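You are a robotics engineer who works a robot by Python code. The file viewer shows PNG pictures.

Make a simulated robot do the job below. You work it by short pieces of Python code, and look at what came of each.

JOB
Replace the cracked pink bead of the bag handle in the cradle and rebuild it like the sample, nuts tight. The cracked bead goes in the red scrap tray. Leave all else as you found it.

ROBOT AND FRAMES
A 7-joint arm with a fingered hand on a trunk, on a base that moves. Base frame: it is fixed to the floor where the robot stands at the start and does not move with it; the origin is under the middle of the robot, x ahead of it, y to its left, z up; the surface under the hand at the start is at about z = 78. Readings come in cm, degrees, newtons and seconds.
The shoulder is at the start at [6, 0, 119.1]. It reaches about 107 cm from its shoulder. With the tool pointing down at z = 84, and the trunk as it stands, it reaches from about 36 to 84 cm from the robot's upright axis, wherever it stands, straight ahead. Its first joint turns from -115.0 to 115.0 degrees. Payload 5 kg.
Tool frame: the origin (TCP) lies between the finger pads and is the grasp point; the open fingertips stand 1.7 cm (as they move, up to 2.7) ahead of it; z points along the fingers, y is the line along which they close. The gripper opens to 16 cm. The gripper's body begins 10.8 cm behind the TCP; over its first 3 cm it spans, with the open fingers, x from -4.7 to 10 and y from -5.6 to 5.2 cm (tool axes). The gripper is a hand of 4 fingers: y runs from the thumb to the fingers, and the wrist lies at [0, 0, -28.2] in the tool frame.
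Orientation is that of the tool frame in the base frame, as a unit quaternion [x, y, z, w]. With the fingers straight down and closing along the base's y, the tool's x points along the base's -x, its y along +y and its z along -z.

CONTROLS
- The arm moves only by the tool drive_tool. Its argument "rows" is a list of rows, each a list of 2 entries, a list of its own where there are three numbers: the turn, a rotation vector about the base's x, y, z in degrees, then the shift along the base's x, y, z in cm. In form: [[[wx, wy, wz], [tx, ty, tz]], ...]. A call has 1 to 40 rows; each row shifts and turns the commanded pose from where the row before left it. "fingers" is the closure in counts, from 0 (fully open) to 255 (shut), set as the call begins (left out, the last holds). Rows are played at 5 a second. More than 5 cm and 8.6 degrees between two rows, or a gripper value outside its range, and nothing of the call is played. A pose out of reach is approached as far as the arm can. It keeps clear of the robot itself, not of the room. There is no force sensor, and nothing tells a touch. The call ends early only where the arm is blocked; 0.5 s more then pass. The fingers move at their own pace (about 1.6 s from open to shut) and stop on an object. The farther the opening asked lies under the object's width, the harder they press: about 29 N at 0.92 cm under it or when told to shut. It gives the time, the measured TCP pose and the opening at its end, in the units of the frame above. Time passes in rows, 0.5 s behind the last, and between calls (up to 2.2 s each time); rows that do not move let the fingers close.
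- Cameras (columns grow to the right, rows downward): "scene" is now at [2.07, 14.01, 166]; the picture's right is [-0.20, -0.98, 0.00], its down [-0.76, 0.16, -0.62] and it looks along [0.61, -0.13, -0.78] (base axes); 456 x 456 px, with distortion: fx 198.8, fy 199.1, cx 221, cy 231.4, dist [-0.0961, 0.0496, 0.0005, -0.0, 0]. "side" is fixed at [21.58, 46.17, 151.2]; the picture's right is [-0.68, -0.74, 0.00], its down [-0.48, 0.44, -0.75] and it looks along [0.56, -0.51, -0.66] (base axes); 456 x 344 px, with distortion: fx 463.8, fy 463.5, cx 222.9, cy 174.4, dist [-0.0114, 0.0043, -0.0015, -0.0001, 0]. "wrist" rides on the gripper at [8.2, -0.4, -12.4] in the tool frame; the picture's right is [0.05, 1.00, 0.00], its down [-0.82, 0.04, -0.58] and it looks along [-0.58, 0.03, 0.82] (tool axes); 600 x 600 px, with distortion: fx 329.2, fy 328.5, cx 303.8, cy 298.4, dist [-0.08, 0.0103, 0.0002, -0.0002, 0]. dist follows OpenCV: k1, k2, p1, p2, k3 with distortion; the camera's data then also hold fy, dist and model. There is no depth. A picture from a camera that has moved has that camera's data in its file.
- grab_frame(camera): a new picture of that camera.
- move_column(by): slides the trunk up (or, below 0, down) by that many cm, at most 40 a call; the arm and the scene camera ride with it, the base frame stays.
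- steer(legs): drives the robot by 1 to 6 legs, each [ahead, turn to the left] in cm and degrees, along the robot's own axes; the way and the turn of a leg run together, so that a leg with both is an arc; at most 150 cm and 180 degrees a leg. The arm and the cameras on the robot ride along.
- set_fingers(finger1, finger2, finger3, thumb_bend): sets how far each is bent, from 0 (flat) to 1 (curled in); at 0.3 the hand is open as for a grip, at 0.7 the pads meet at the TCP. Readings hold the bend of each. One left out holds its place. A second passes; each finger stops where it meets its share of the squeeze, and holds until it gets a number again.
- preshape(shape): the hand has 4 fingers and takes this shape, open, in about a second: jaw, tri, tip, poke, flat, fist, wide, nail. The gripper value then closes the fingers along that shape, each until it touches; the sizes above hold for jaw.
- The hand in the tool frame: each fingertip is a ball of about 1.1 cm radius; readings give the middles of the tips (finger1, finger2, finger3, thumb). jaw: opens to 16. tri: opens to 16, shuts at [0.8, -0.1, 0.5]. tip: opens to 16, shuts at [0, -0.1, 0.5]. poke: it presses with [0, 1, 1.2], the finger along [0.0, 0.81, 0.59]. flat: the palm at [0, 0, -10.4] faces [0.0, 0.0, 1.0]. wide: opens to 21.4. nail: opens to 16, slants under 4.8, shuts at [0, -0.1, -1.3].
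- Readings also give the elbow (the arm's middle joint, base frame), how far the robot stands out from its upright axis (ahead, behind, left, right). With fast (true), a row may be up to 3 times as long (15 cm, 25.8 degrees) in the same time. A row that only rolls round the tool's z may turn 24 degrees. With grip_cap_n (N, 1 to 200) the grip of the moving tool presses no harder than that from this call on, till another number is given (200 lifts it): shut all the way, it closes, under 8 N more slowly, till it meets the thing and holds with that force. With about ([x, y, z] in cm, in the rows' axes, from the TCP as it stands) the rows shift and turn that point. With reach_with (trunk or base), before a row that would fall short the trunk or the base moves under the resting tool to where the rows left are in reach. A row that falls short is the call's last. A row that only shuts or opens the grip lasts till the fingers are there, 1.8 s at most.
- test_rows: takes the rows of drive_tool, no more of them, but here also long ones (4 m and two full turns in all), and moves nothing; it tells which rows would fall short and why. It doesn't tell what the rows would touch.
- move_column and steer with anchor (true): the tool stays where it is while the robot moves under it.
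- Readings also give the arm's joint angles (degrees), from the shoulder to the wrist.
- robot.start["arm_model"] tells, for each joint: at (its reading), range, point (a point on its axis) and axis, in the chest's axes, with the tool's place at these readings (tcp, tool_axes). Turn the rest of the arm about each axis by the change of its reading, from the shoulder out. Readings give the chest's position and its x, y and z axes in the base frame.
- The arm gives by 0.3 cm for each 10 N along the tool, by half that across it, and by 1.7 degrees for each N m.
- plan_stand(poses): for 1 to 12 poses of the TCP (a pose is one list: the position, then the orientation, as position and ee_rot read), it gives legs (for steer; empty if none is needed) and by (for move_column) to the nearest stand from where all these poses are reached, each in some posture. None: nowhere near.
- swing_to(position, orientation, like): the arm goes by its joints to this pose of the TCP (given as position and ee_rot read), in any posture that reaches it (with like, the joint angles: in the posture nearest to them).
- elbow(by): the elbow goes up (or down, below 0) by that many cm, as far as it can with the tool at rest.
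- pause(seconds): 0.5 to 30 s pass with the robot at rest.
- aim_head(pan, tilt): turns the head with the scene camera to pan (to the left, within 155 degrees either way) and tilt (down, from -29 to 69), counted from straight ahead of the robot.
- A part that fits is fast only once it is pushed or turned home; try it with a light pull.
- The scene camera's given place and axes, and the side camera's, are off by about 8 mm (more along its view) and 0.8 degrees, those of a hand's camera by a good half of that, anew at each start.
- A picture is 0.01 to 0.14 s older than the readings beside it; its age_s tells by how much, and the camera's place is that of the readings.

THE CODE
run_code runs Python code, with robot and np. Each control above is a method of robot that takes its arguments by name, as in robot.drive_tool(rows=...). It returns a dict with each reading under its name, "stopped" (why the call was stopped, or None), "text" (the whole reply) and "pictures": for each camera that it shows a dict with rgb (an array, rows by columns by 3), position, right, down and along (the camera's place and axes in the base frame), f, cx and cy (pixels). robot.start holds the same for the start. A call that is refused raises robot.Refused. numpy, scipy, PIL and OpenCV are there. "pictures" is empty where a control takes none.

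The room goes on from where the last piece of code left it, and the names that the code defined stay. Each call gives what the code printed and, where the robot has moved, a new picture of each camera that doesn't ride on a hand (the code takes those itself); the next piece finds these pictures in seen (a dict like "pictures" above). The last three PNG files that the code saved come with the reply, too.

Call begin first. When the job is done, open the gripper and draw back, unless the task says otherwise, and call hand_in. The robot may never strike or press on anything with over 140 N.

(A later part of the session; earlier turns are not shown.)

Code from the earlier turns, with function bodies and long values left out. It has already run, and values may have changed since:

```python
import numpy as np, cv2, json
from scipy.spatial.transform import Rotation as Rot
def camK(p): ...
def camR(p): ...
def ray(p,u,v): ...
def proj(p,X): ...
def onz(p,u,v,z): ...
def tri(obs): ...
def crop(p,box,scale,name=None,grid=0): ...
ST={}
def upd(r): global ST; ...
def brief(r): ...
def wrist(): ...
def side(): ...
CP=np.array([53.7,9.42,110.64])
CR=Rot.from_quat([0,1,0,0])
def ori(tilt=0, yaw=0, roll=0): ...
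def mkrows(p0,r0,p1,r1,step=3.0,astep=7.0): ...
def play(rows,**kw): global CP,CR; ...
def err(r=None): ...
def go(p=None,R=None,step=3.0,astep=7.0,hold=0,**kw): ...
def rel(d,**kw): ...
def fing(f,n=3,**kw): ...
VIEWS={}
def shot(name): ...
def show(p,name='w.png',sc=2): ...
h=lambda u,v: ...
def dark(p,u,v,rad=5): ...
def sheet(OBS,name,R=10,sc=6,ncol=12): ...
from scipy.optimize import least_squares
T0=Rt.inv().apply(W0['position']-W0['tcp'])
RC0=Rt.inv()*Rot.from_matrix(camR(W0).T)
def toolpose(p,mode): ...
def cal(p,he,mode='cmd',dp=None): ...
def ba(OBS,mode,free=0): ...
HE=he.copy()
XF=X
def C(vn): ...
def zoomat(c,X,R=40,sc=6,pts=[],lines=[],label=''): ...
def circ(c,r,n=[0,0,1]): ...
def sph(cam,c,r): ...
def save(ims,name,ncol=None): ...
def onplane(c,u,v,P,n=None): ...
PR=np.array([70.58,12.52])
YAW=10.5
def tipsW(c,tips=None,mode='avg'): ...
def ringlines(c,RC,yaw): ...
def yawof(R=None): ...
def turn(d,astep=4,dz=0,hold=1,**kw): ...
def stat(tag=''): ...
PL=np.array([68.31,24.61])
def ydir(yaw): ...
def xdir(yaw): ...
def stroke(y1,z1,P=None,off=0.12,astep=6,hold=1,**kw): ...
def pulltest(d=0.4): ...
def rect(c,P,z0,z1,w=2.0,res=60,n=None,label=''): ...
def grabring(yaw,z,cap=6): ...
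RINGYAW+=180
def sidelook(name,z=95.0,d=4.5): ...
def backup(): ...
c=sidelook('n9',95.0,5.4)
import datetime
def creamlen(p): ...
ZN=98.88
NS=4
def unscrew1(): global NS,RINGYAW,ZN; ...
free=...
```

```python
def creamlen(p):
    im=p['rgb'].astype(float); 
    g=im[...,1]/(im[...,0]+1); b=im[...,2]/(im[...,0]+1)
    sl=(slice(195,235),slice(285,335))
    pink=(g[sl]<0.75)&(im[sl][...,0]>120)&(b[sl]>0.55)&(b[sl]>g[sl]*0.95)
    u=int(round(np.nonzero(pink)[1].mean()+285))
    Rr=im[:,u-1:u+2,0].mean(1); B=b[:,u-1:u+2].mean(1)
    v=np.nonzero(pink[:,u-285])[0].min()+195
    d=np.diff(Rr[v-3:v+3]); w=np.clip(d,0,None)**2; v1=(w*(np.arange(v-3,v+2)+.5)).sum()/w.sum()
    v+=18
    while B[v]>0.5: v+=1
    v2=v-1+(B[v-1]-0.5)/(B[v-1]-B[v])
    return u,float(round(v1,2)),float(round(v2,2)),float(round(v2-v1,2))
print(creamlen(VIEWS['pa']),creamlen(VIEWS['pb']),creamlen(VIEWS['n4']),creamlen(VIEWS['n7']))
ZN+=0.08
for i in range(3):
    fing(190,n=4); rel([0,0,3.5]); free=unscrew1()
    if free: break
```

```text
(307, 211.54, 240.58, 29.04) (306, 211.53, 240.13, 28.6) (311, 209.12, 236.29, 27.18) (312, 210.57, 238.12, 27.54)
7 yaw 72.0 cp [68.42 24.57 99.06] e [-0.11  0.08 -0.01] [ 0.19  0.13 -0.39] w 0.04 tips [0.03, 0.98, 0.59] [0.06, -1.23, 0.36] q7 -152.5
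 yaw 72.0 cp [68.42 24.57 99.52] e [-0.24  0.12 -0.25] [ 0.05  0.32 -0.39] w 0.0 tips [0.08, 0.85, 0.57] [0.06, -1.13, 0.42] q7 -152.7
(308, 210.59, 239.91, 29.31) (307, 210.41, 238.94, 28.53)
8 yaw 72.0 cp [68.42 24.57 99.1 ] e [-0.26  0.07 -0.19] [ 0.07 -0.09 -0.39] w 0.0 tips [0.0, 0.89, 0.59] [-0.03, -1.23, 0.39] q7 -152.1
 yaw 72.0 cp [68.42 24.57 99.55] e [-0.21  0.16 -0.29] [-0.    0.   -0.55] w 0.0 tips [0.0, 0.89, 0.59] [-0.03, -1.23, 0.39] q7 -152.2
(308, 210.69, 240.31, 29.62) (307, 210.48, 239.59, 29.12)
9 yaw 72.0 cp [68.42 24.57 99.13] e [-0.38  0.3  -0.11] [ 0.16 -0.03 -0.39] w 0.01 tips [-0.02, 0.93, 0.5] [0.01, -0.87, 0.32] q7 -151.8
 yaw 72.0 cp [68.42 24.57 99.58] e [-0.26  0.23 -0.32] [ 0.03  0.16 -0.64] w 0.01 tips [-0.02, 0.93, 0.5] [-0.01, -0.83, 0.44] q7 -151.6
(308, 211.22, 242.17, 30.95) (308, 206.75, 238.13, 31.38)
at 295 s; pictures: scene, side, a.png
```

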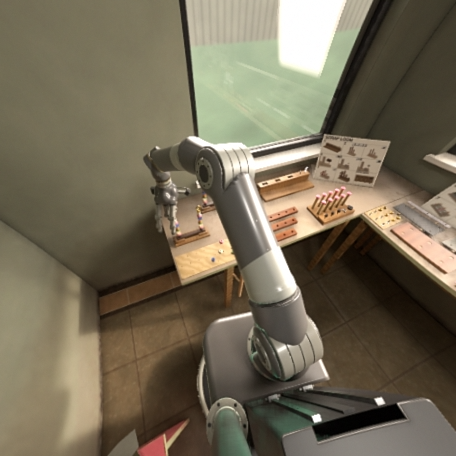

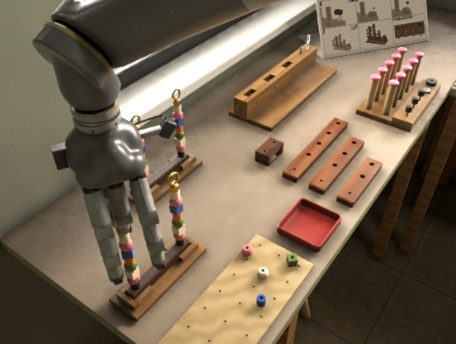

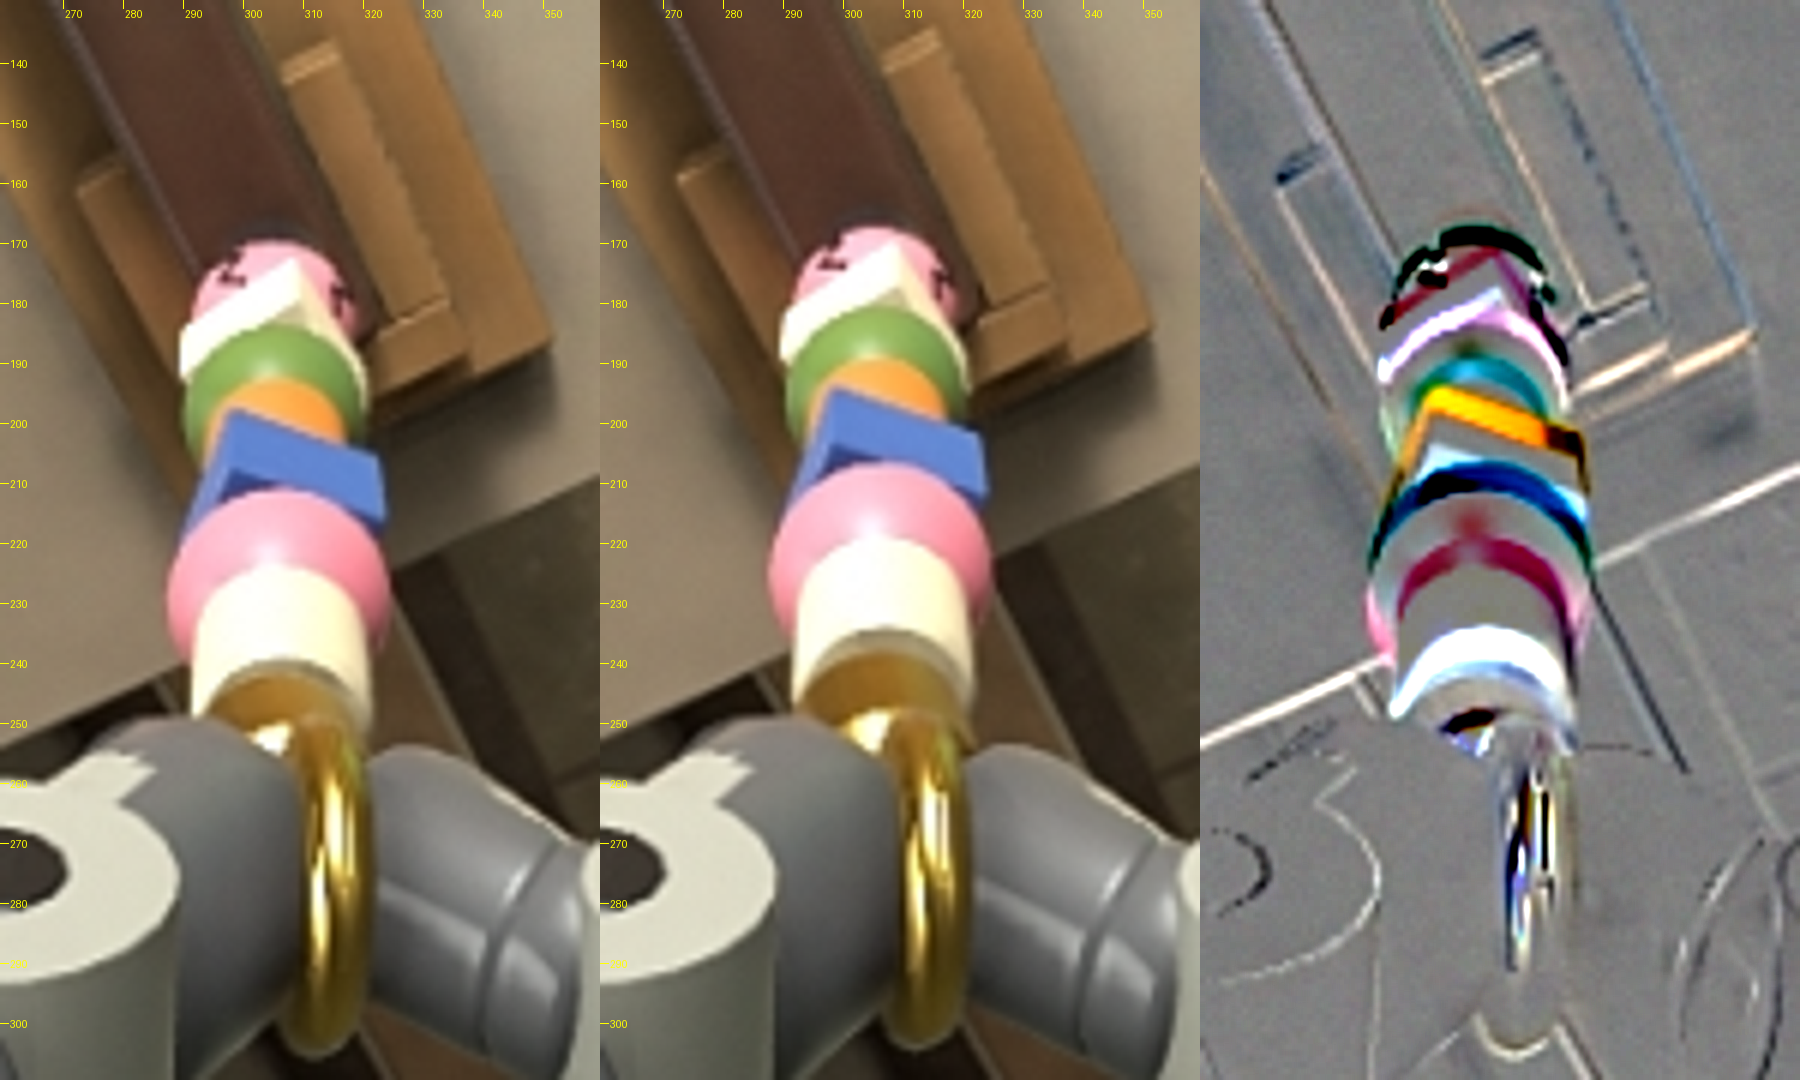

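```python
ims=[]
shot('t'); ims.append(np.array(crop(VIEWS['t'],(265,130,355,310),5,grid=10))); stat()
for i in range(3):
    rel([0,0,0.4],step=0.2,hold=1); stat(); shot('t'); ims.append(np.array(crop(VIEWS['t'],(265,130,355,310),5,grid=10)))
save(ims,'a.png')
```

```text
yaw 72.0 cp [68.42 24.57 99.11] e [-0.27  0.34 -0.01] [ 0.19  0.13 -0.64] w 0.01 tips [-0.02, 0.93, 0.5] [0.03, -0.92, 0.28] q7 -151.6
 yaw 72.0 cp [68.42 24.57 99.51] e [-0.41  0.23 -0.47] [ 0.03  0.16 -0.64] w 0.01 tips [-0.02, 0.93, 0.5] [0.01, -0.93, 0.36] q7 -151.6
 yaw 72.0 cp [68.42 24.57 99.91] e [-0.31  0.37 -0.34] [ 0.03  0.16 -0.64] w 0.01 tips [-0.02, 0.93, 0.5] [-0.02, -0.88, 0.27] q7 -151.8
 yaw 72.0 cp [ 68.42  24.57 100.31] e [-0.26  0.24 -0.42] [ 0.03  0.16 -0.64] w 0.02 tips [0.02, 0.96, 0.52] [-0.02, -0.88, 0.27] q7 -152.0
at 298 s; pictures: scene, side, a.png
```

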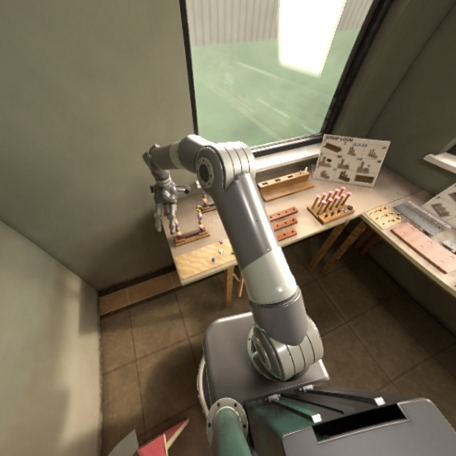

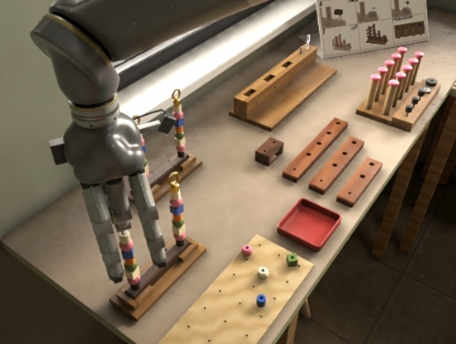

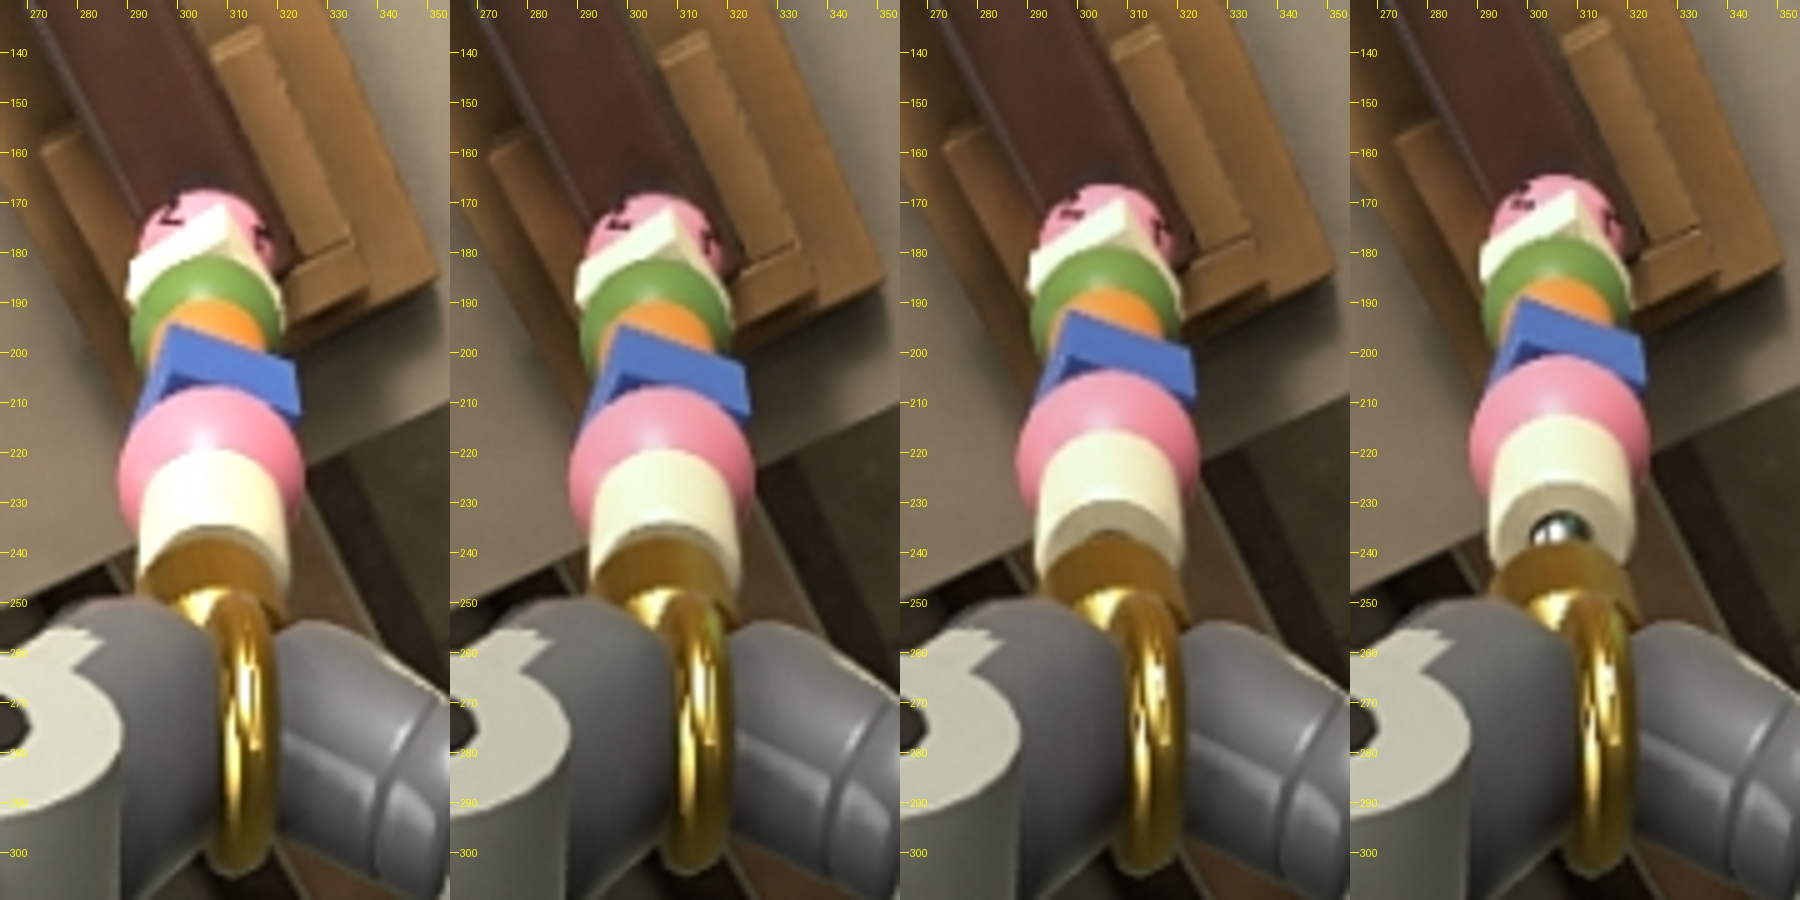

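```python
ELOG=[]
def play(rows,**kw):
    global CP,CR
    # round rows to 0.01 with error diffusion
    out=[];tp=CP.copy();tr=CR;ap=CP.copy();ar=CR
    for w,t in rows:
        tp=tp+np.array(t,float); tr=Rot.from_rotvec(w,degrees=True)*tr
        tt=np.round(tp-ap,2); ww=np.round((tr*ar.inv()).as_rotvec(degrees=True),2)
        if not np.any(w) and not np.any(t): tt=tt*0; ww=ww*0
        ap=ap+tt; ar=Rot.from_rotvec(ww,degrees=True)*ar; out.append([ww.tolist(),tt.tolist()])
    r=None
    for i in range(0,len(out),40):
        ch=out[i:i+40]
        r=upd(robot.drive_tool(rows=ch,**kw))
        for w,t in ch:
            CP=CP+np.array(t); CR=Rot.from_rotvec(w,degrees=True)*CR
        if r['stopped']:
            print('STOPPED',r['stopped']); print(r['text'])
            CP=np.array(r['position']); CR=Rot.from_quat(r['ee_rot']); raise RuntimeError('stopped')
    ELOG.append(np.r_[err()[0],err()[1]])
    return r
def sync(n):
    global CP,CR
    E=np.array(ELOG[-n:]); m=E.mean(0); print('sync',m,'sd',E.std(0))
    CP=CP+m[:3]; CR=Rot.from_rotvec(m[3:],degrees=True)*CR
    for i in range(len(ELOG)): ELOG[i]=ELOG[i]-m
print(ST['robot x, y, heading'],ST['chest position'])
for i in range(4): rel([0,0,1.0],step=0.5,hold=1)
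for i in range(6): go(CP+np.array([-0.9,-0.2,0]),Rot.from_euler('z',-10,degrees=True)*CR,hold=1,astep=5)
print(np.array(ELOG)); sync(10); stat()
shot('h1'); c=C('h1'); T=tipsW(c); save([zoomat(c,(T[1]+T[3])/2,(70,70),6,pts=[T[1],T[3]])],'a.png'); show(c,'b.png',1.5)
```

```text
[0.13, -0.41, 0.1] [-0.04, 0.01, 119.0]
[[-0.29  0.2  -0.23  0.19  0.13 -0.64]
 [-0.39  0.22 -0.38  0.19  0.13 -0.64]
 [-0.4   0.15 -0.36  0.19  0.13 -0.64]
 [-0.25  0.27 -0.23  0.16 -0.03 -0.64]
 [-0.28  0.25 -0.3   0.1   0.06 -0.25]
 [-0.27  0.18 -0.3   0.1   0.05 -0.15]
 [-0.42  0.23 -0.43  0.11  0.04 -0.16]
 [-0.25  0.27 -0.44  0.03 -0.11 -0.57]
 [-0.32  0.14 -0.31  0.13 -0.09 -0.44]
 [-0.25  0.22 -0.34  0.01 -0.11 -0.29]]
sync [-0.32  0.21 -0.33  0.12  0.02 -0.44] sd [0.06 0.04 0.07 0.06 0.1  0.2 ]
 yaw 11.6 cp [ 62.71  23.58 103.98] e [ 0.06  0.01 -0.01] [-0.11 -0.14  0.15] w 0.01 tips [-0.01, 0.88, 0.57] [0.02, -0.91, 0.31] q7 -95.0
at 308 s; pictures: scene, side, a.png, b.png
```

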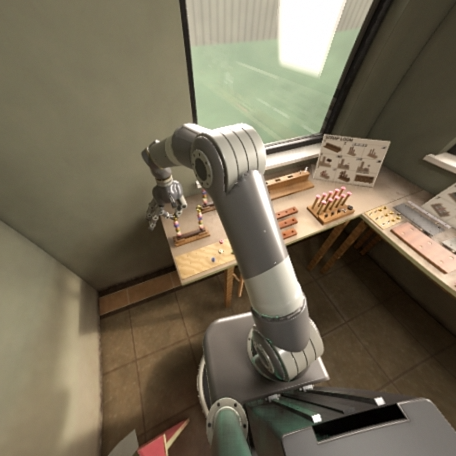

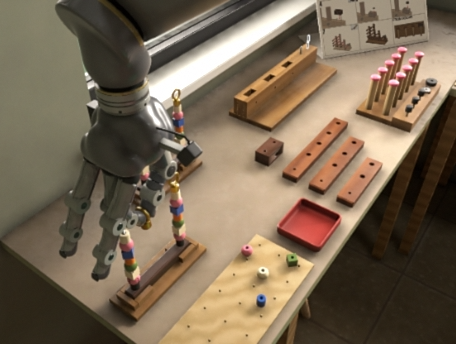

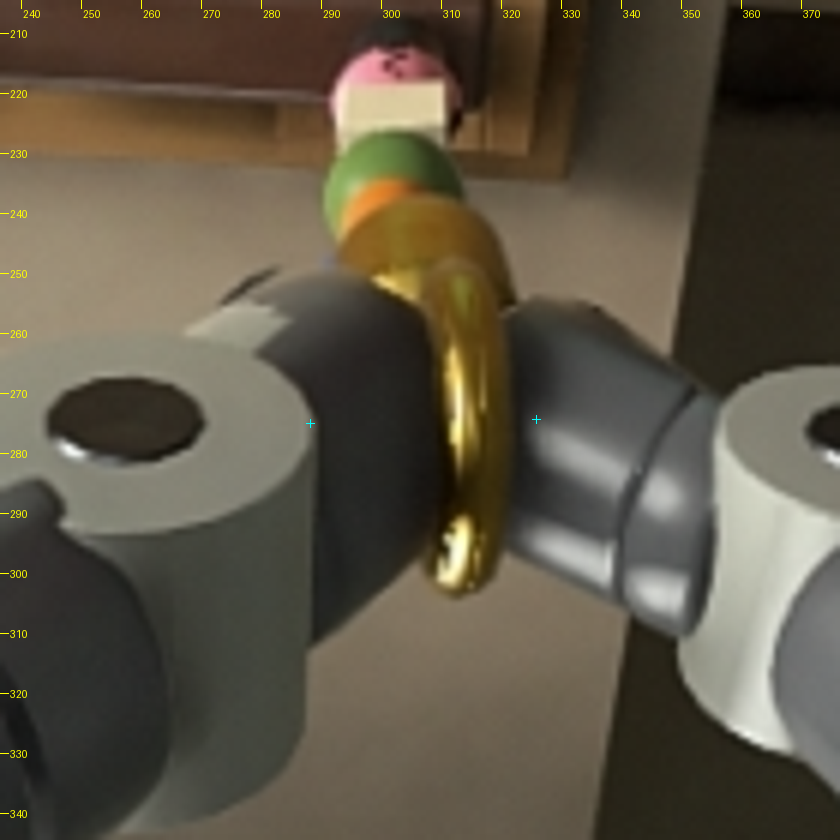

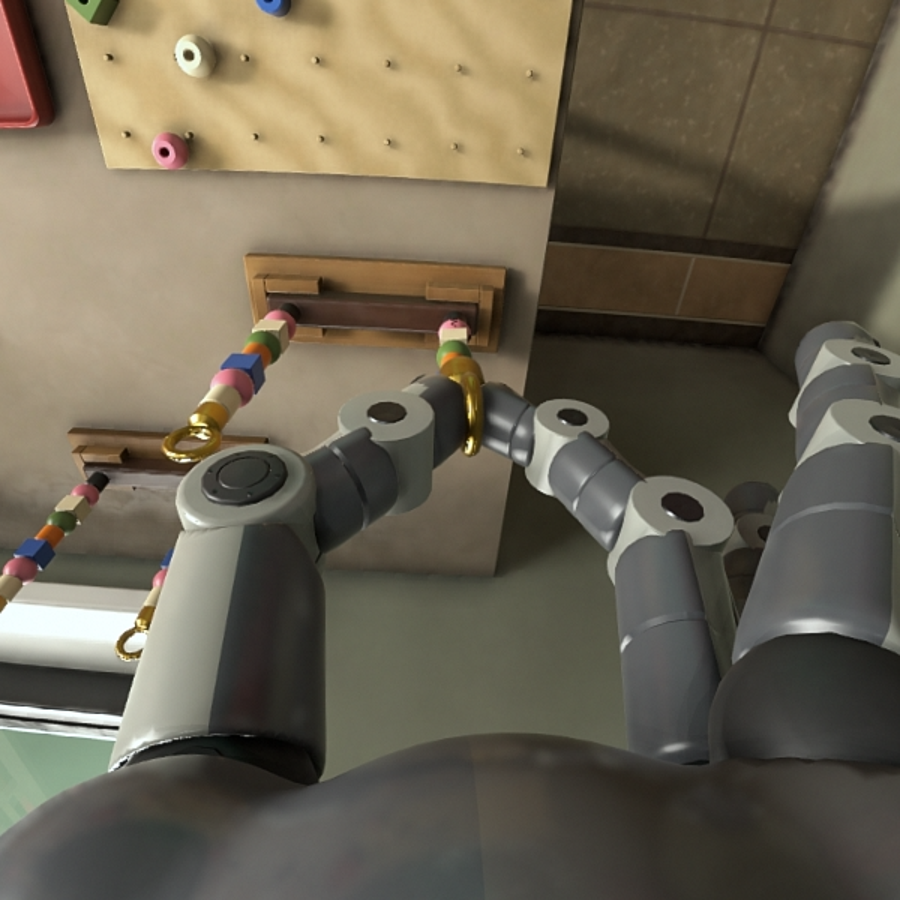

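```python
print(tri([(C('v0'),*h(914.5,120.5)),(C('v1'),*h(911,149)),(C('v2'),*h(965,317)),(C('v5'),466,137),(C('v6'),433,246),(C('v9'),133,33),(C('v10'),157,215)]))
print(tri([(C('v0'),*h(851,768)),(C('v1'),*h(843,829)),(C('v4'),*h(790,471)),(C('v5'),224,393),(C('v7'),410,386)]))
BY=11.2; B0=XF['c1'].copy(); B0[2]=0
def ab(P): d=np.array(P)-B0; return np.array([d@xdir(BY),d@ydir(BY),P[2]])
def AB(a,b,z=0): return B0+a*xdir(BY)+b*ydir(BY)+[0,0,z]
for k,v in XF.items(): print(k,ab(v))
print('PL',ab([*PL,0]),'PR',ab([*PR,0]))
c=C('v2')
for uv in [(287,513),(384,497),(486,482),(590,467),(697,451),(803,437),(908,423),(316,607),(505,581),(605,567),(707,552),(808,538),(908,524),(344,693),(431,682),(526,668),(620,656),(715,644),(811,630),(905,618)]:
    print(ab(onz(c,*h(*uv),78.8)),end=' ')
print()
for uv in [(518,803),(900,755),(543,911)]: print('cradle',ab(onz(c,*h(*uv),78.5)))
def CT(p):
    q=dict(p); M=(RC0*Rot.from_rotvec(HE[3:6],degrees=True)).as_matrix(); q['position']=T0+HE[:3]; q['right'],q['down'],q['along']=M.T; return q
ct=CT(VIEWS['h1'])
def nutlines(rc,n,m):
    n=np.array(n,float);n/=np.linalg.norm(n); m=np.array(m,float); m-=n*(m@n)
    return [circ(rc,1.075,m),circ(rc+2.55*n,0.78,n),circ(rc+1.25*n,0.78,n)]
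rc=np.array([0,0.33,0.45]); n=np.array([0,-0.127,0.992])
save([zoomat(ct,rc,(50,50),8,pts=[rc],lines=nutlines(rc,n,[0,1,0]))],'a.png')
```

```text
(array([43.15, 26.52, 77.76]), [0.01842861326804993, 0.07135503789847979, 0.03826729414565007, 0.14996090079665705, 0.0924091432250991, 0.16081480069652582, 0.28320470692719124])
(array([99.19, 37.41, 78.02]), [0.22799904782518593, 0.043264231760638025, 0.07433504273930479, 0.4426327086059995, 0.3223747632505215])
blue [ 3.64 13.55 80.28]
c1 [ 0.    0.   78.41]
c2 [13.33 -0.03 78.43]
c3 [13.28 31.34 78.56]
c4 [ 0.16 31.47 78.33]
green [ 3.73  2.38 80.29]
pink [12.1   5.46 80.25]
white [ 6.65  8.29 80.27]
PL [22.67 25.41  0.  ] PR [22.54 13.11  0.  ]
[ 2.16  2.38 78.8 ] [ 2.16  6.83 78.8 ] [ 2.2  11.32 78.8 ] [ 2.24 15.78 78.8 ] [ 2.23 20.3  78.8 ] [ 2.27 24.78 78.8 ] [ 2.29 29.26 78.8 ] [ 6.63  2.34 78.8 ] [ 6.7  11.22 78.8 ] [ 6.72 15.74 78.8 ] [ 6.7  20.29 78.8 ] [ 6.71 24.78 78.8 ] [ 6.71 29.27 78.8 ] [11.16  2.33 78.8 ] [11.19  6.69 78.8 ] [11.12 11.32 78.8 ] [11.16 15.79 78.8 ] [11.21 20.24 78.8 ] [11.18 24.75 78.8 ] [11.25 29.19 78.8 ] 
cradle [18.97  9.31 78.5 ]
cradle [19.14 29.25 78.5 ]
cradle [26.68  9.18 78.5 ]
at 308 s; pictures: a.png
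```

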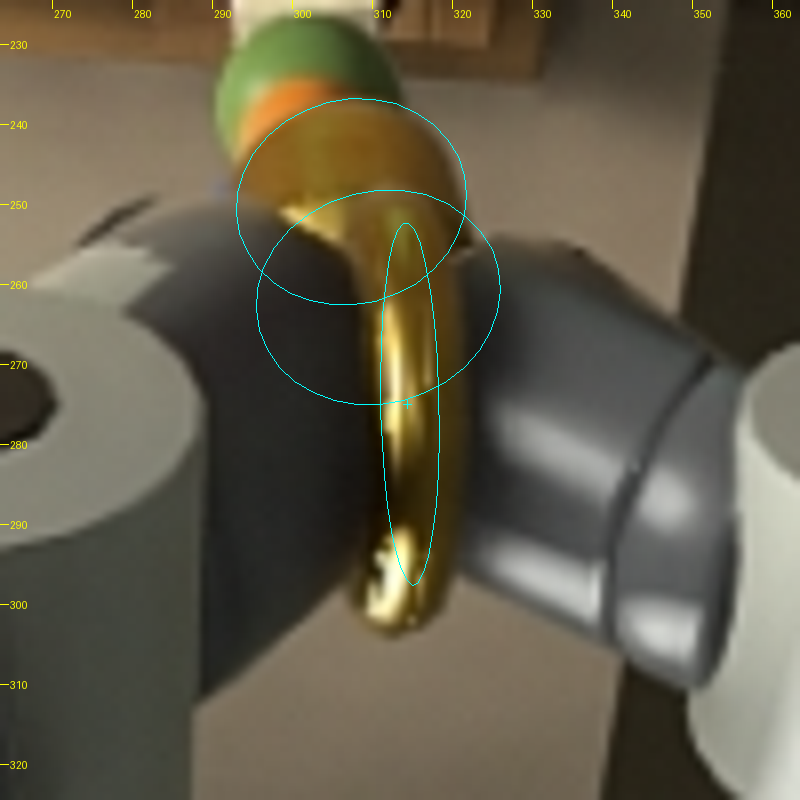

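```python
NUTP=AB(16.5,-4); print(NUTP)
RN=ori(0,BY)*Rot.from_euler('x',-7.3,degrees=True)
nb=np.array([0,0.01,2.98])
def tcp_for(P,R,o): return np.array(P)-R.apply(o)
go([62.7,23.6,106]); go(tcp_for(NUTP+[0,0,103],RN,nb),RN,step=2.5,hold=1)
go(tcp_for(NUTP+[0,0,84],RN,nb),step=2.5,hold=1); stat()
go(tcp_for(NUTP+[0,0,78.7],RN,nb),step=1.2,hold=1); stat()
shot('h2'); c=C('h2'); show(c,'b.png',1.5)
save([zoomat(CT(c),rc,(50,50),8,pts=[rc],lines=nutlines(rc,n,[0,1,0]))],'a.png')
```

```text
[67.97 -5.44  0.  ]
 yaw 11.2 cp [68.05 -5.82 86.96] e [-0.18 -0.01 -0.04] [-0.27 -0.15 -0.28] w 0.01 tips [-0.01, 0.93, 0.65] [0.02, -0.91, 0.31] q7 -126.3
 yaw 11.2 cp [68.05 -5.82 81.66] e [ 0.07 -0.03 -0.09] [-0.25 -0.26 -0.29] w 0.01 tips [-0.01, 0.93, 0.65] [0.02, -0.91, 0.31] q7 -125.0
at 316 s; pictures: scene, side, b.png, a.png
```

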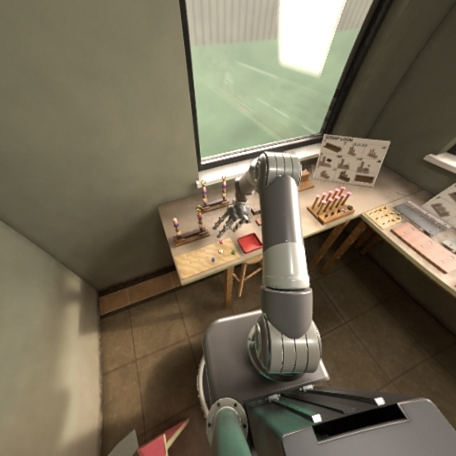

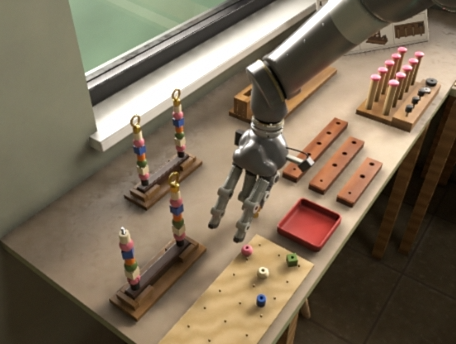

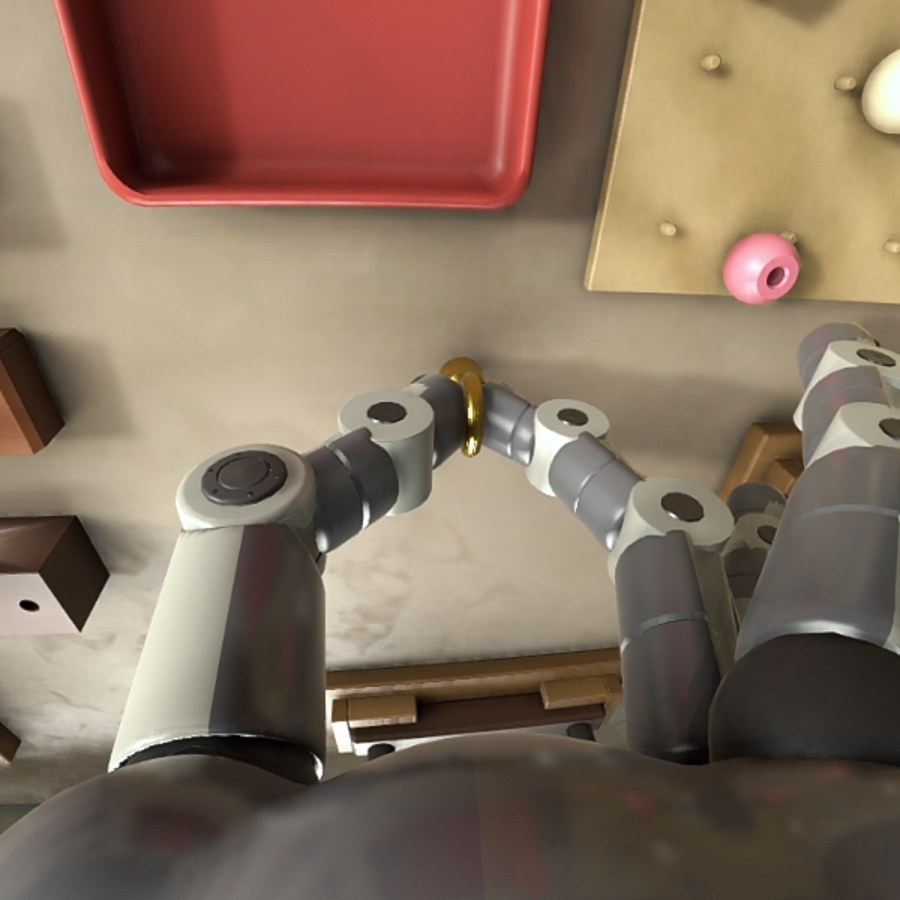

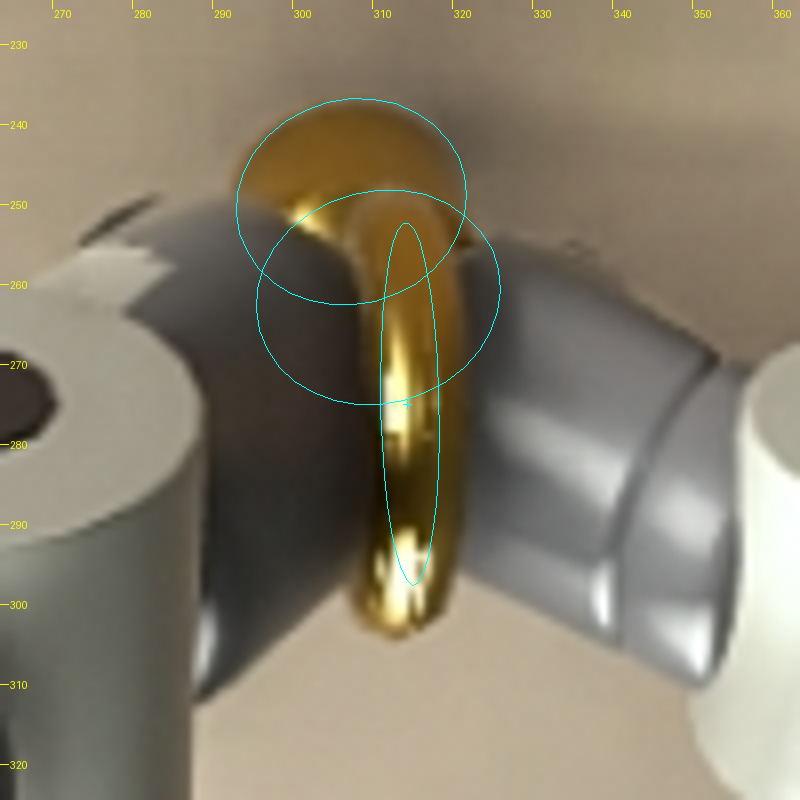

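```python
def vo(pa,pb,zp=78.3,mask=None):
    # camera translation (world) from pa to pb, from tracked features taken to lie at height zp
    ga=cv2.cvtColor(pa['rgb'],cv2.COLOR_RGB2GRAY); gb=cv2.cvtColor(pb['rgb'],cv2.COLOR_RGB2GRAY)
    gb=np.clip(gb*(ga[:230].mean()/gb[:230].mean()),0,255).astype(np.uint8)
    m=np.zeros_like(ga); m[10:205,10:520]=255
    if mask is not None: m=mask
    f=cv2.goodFeaturesToTrack(ga,60,0.03,8,mask=m,blockSize=5)
    g,st,e=cv2.calcOpticalFlowPyrLK(ga,gb,f,None,winSize=(15,15),maxLevel=3)
    f=f[st[:,0]==1,0]; g=g[st[:,0]==1,0]
    ca=cal(pa,HE,'avg'); X=np.array([onz(ca,u,v,zp) for u,v in f])
    def res(x):
        q=dict(ca); q['position']=ca['position']+x[:3]; M=(Rot.from_rotvec(x[3:],degrees=True).as_matrix()@camR(ca).T); q['right'],q['down'],q['along']=M.T
        return np.r_[(proj(q,X)-g).ravel()/0.15,x[3:]/0.1]
    s=least_squares(res,np.zeros(6),loss='cauchy')
    return s.x
pa=shot('t')
for i in range(6):
    rel([0,0,-0.15],hold=1); pb=shot('t'); d=vo(pa,pb); print('cp z %.2f'%CP[2],'e',err()[0],'vo',d); pa=pb
    if d[2]>-0.07: break
save([zoomat(CT(pb),rc,(50,50),8,pts=[rc],lines=nutlines(rc,n,[0,1,0]))],'a.png')
```

```text
cp z 81.51 e [0.07 0.09 0.03] vo [ 0.02 -0.   -0.15  0.03  0.06 -0.01]
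cp z 81.36 e [0.08 0.09 0.15] vo [ 0.01  0.   -0.02 -0.01  0.   -0.02]
at 317 s; pictures: scene, side, a.png
```

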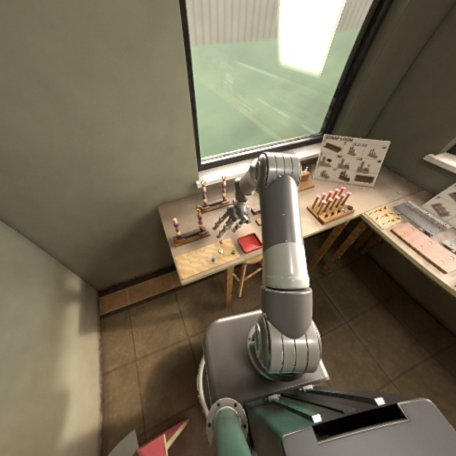

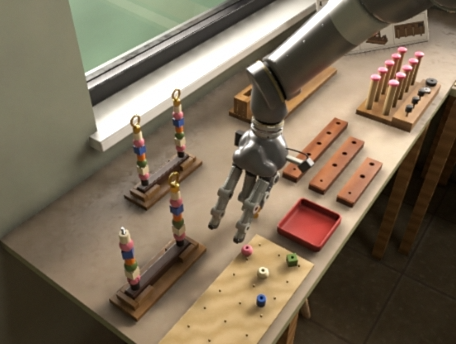

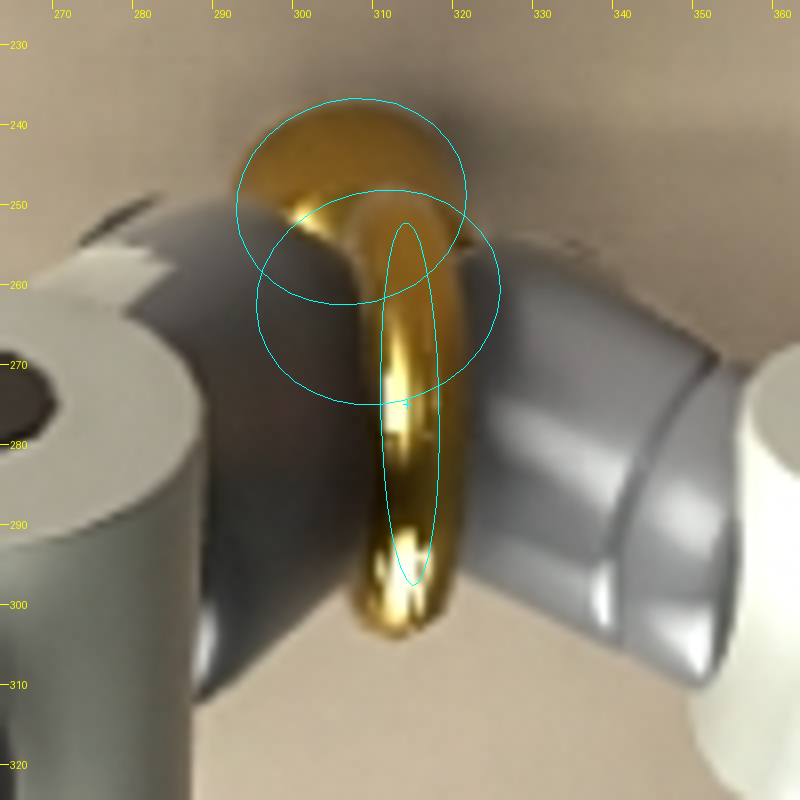

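```python
for i in range(4):
    rel([0,0,-0.15],hold=1); pb=shot('t'); d=vo(pa,pb); print('cp z %.2f'%CP[2],'e',err()[0],'vo',d); pa=pb
    if d[2]>-0.07: break
save([zoomat(CT(pb),rc,(50,50),8,pts=[rc],lines=nutlines(rc,n,[0,1,0]))],'a.png')
crop(side(),(200,170,300,260),9,'b.png')
```

```text
cp z 81.21 e [-0.04  0.02  0.23] vo [ 0.02  0.   -0.17 -0.   -0.   -0.02]
cp z 81.06 e [0.05 0.17 0.05] vo [-0.    0.13 -0.23  0.05  0.03  0.01]
cp z 80.91 e [-0.05  0.23  0.03] vo [ 0.05 -0.01 -0.14 -0.    0.05  0.01]
cp z 80.76 e [0.14 0.13 0.25] vo [ 0.02  0.   -0.07  0.06  0.01 -0.  ]
at 320 s; pictures: scene, side, a.png, b.png
```

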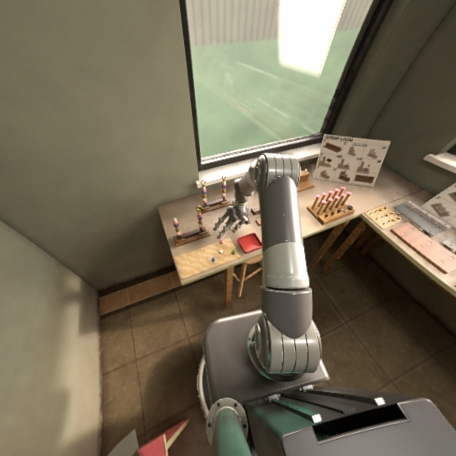

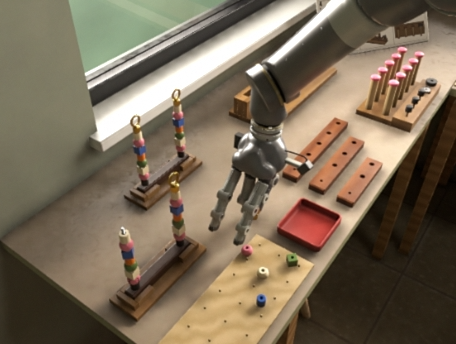

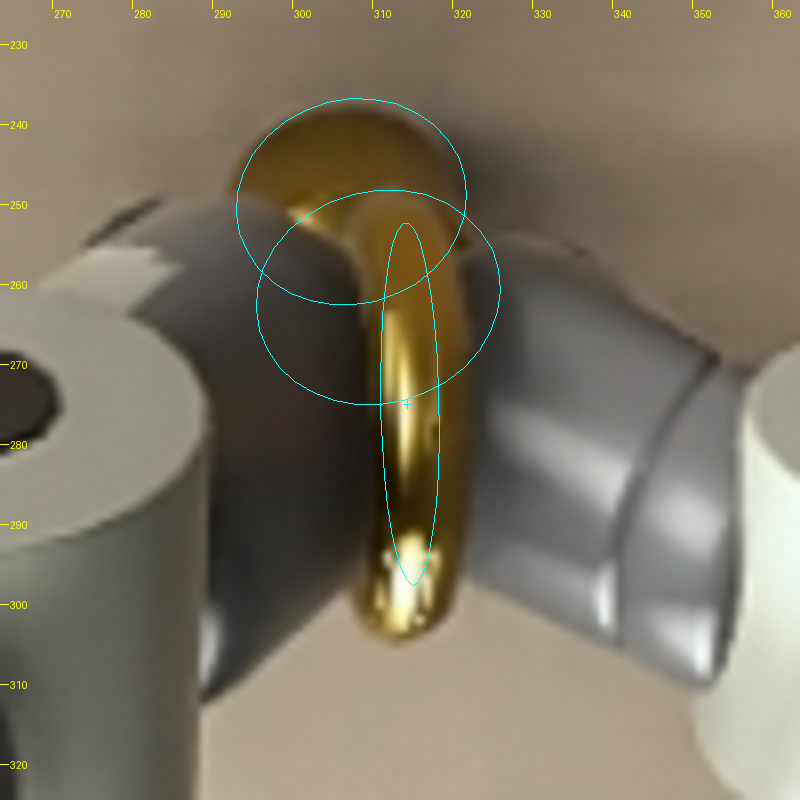

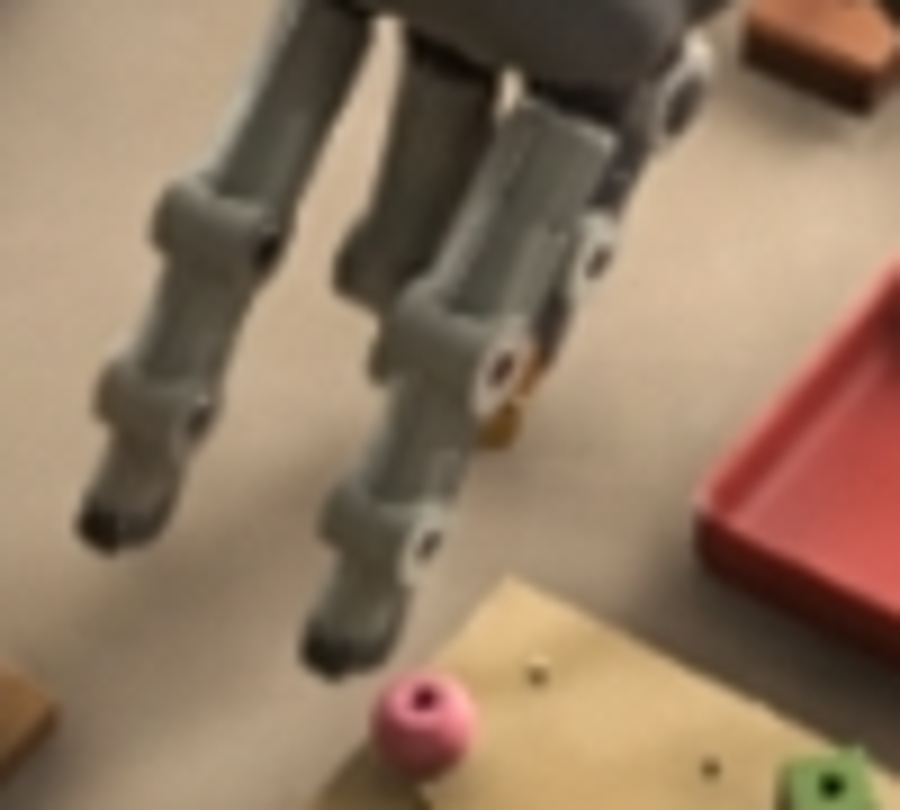

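```python
rel([0,0,0.08],hold=1); fing(255,n=3,grip_cap_n=2); stat()
shot('t'); a=zoomat(CT(VIEWS['t']),rc,(50,50),6)
fing(235,n=4); stat(); shot('t'); b=zoomat(CT(VIEWS['t']),rc,(50,50),6)
fing(200,n=3); stat(); shot('nutdown'); c_=zoomat(CT(VIEWS['nutdown']),rc,(50,50),6)
NUTPOSE=(CP.copy(),CR)
save([a,b,c_],'a.png')
```

```text
yaw 11.2 cp [68.05 -5.82 80.84] e [0.14 0.11 0.01] [-0.25 -0.26 -0.29] w 0.01 tips [0.01, 0.98, 0.58] [0.02, -0.91, 0.31] q7 -124.8
 yaw 11.2 cp [68.05 -5.82 80.84] e [0.06 0.02 0.  ] [-0.25 -0.26 -0.29] w 1.13 tips [-0.02, 1.55, 0.66] [0.06, -1.99, 0.37] q7 -124.8
 yaw 11.2 cp [68.05 -5.82 80.84] e [0.06 0.02 0.  ] [-0.25 -0.26 -0.29] w 3.26 tips [-0.06, 2.71, 0.65] [0.04, -2.95, 0.46] q7 -124.8
at 324 s; pictures: scene, side, a.png
```

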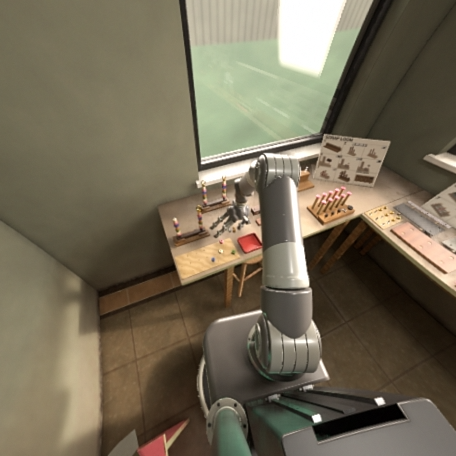

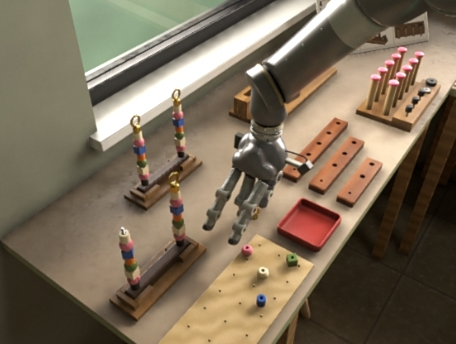

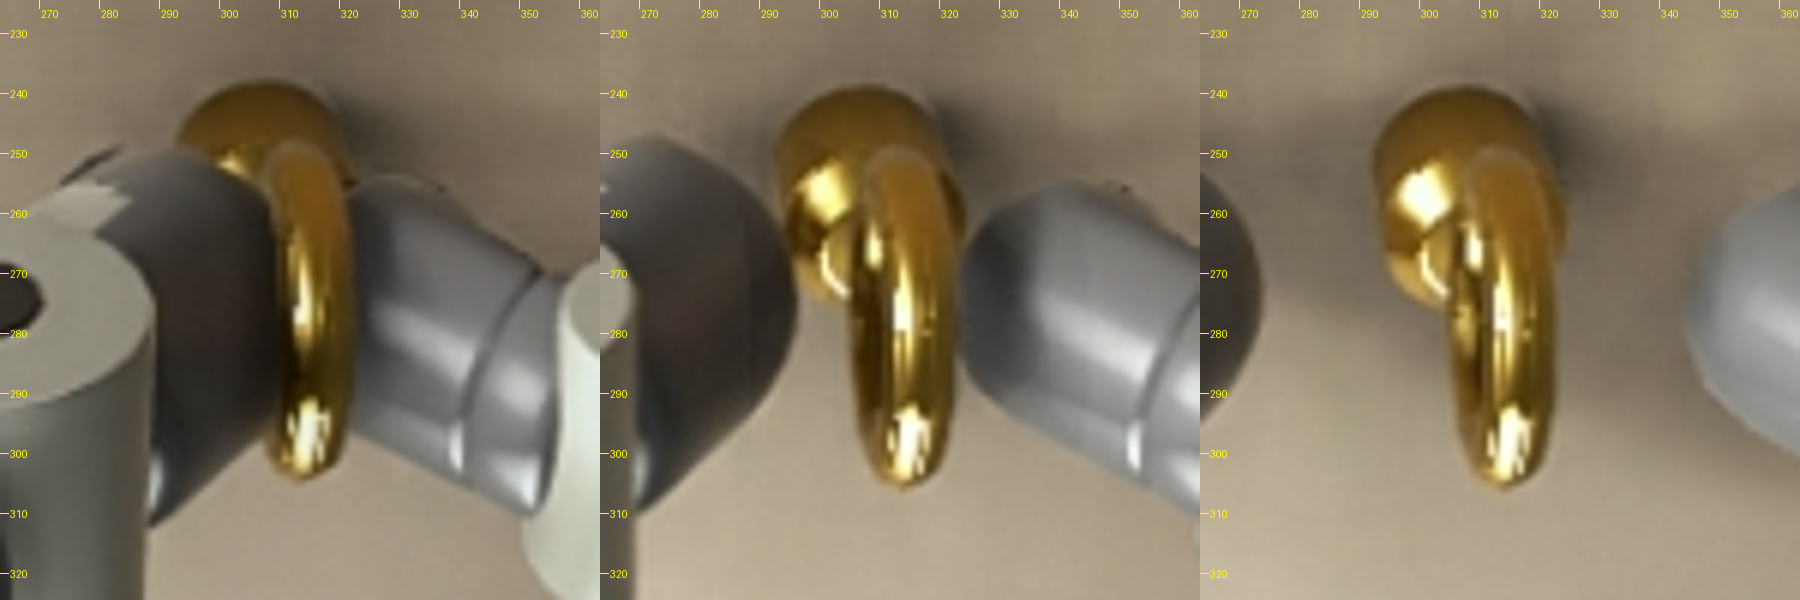

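```python
rel([0,0,5],step=1.5); go([66,-4,105],ori(0,YAW)); go([PL[0],PL[1],104],hold=1)
go([PL[0],PL[1],99.5],step=1.5,hold=2); stat(); shot('r1'); c=C('r1')
TIP=np.array([PL[0],PL[1],96.0])
a=zoomat(c,TIP,(50,50),7,pts=[TIP],lines=[circ([PL[0],PL[1],95.6],0.85)])
c=sidelook('r2',95.2,3.0); stat()
b=zoomat(c,TIP,(50,50),7,pts=[TIP])
save([a,b],'a.png'); save([rect(c,PL,92.5,97.5,res=150)],'b.png'); print(np.array(ELOG[-7:]))
```

```text
yaw 10.5 cp [68.31 24.61 99.5 ] e [0.13 0.2  0.07] [0.11 0.01 0.05] w 3.29 tips [-0.06, 2.71, 0.65] [0.04, -2.95, 0.46] q7 -96.9
 yaw 10.5 cp [65.36 24.06 95.2 ] e [ 0.01  0.04 -0.03] [-0.18  0.1   0.01] w 3.29 tips [-0.06, 2.71, 0.65] [0.04, -2.95, 0.46] q7 -39.4
[[-0.01 -0.    0.01 -0.25 -0.26 -0.29]
 [-0.06 -0.25  0.18  0.12 -0.11  0.05]
 [-0.05 -0.12  0.07 -0.   -0.    0.16]
 [ 0.13  0.2   0.07  0.11  0.01  0.05]
 [-0.16  0.27  0.13  0.12 -0.11  0.16]
 [ 0.09 -0.05 -0.18 -0.22 -0.27  0.18]
 [ 0.01  0.04 -0.03 -0.18  0.1   0.01]]
at 335 s; pictures: scene, side, a.png, b.png
```

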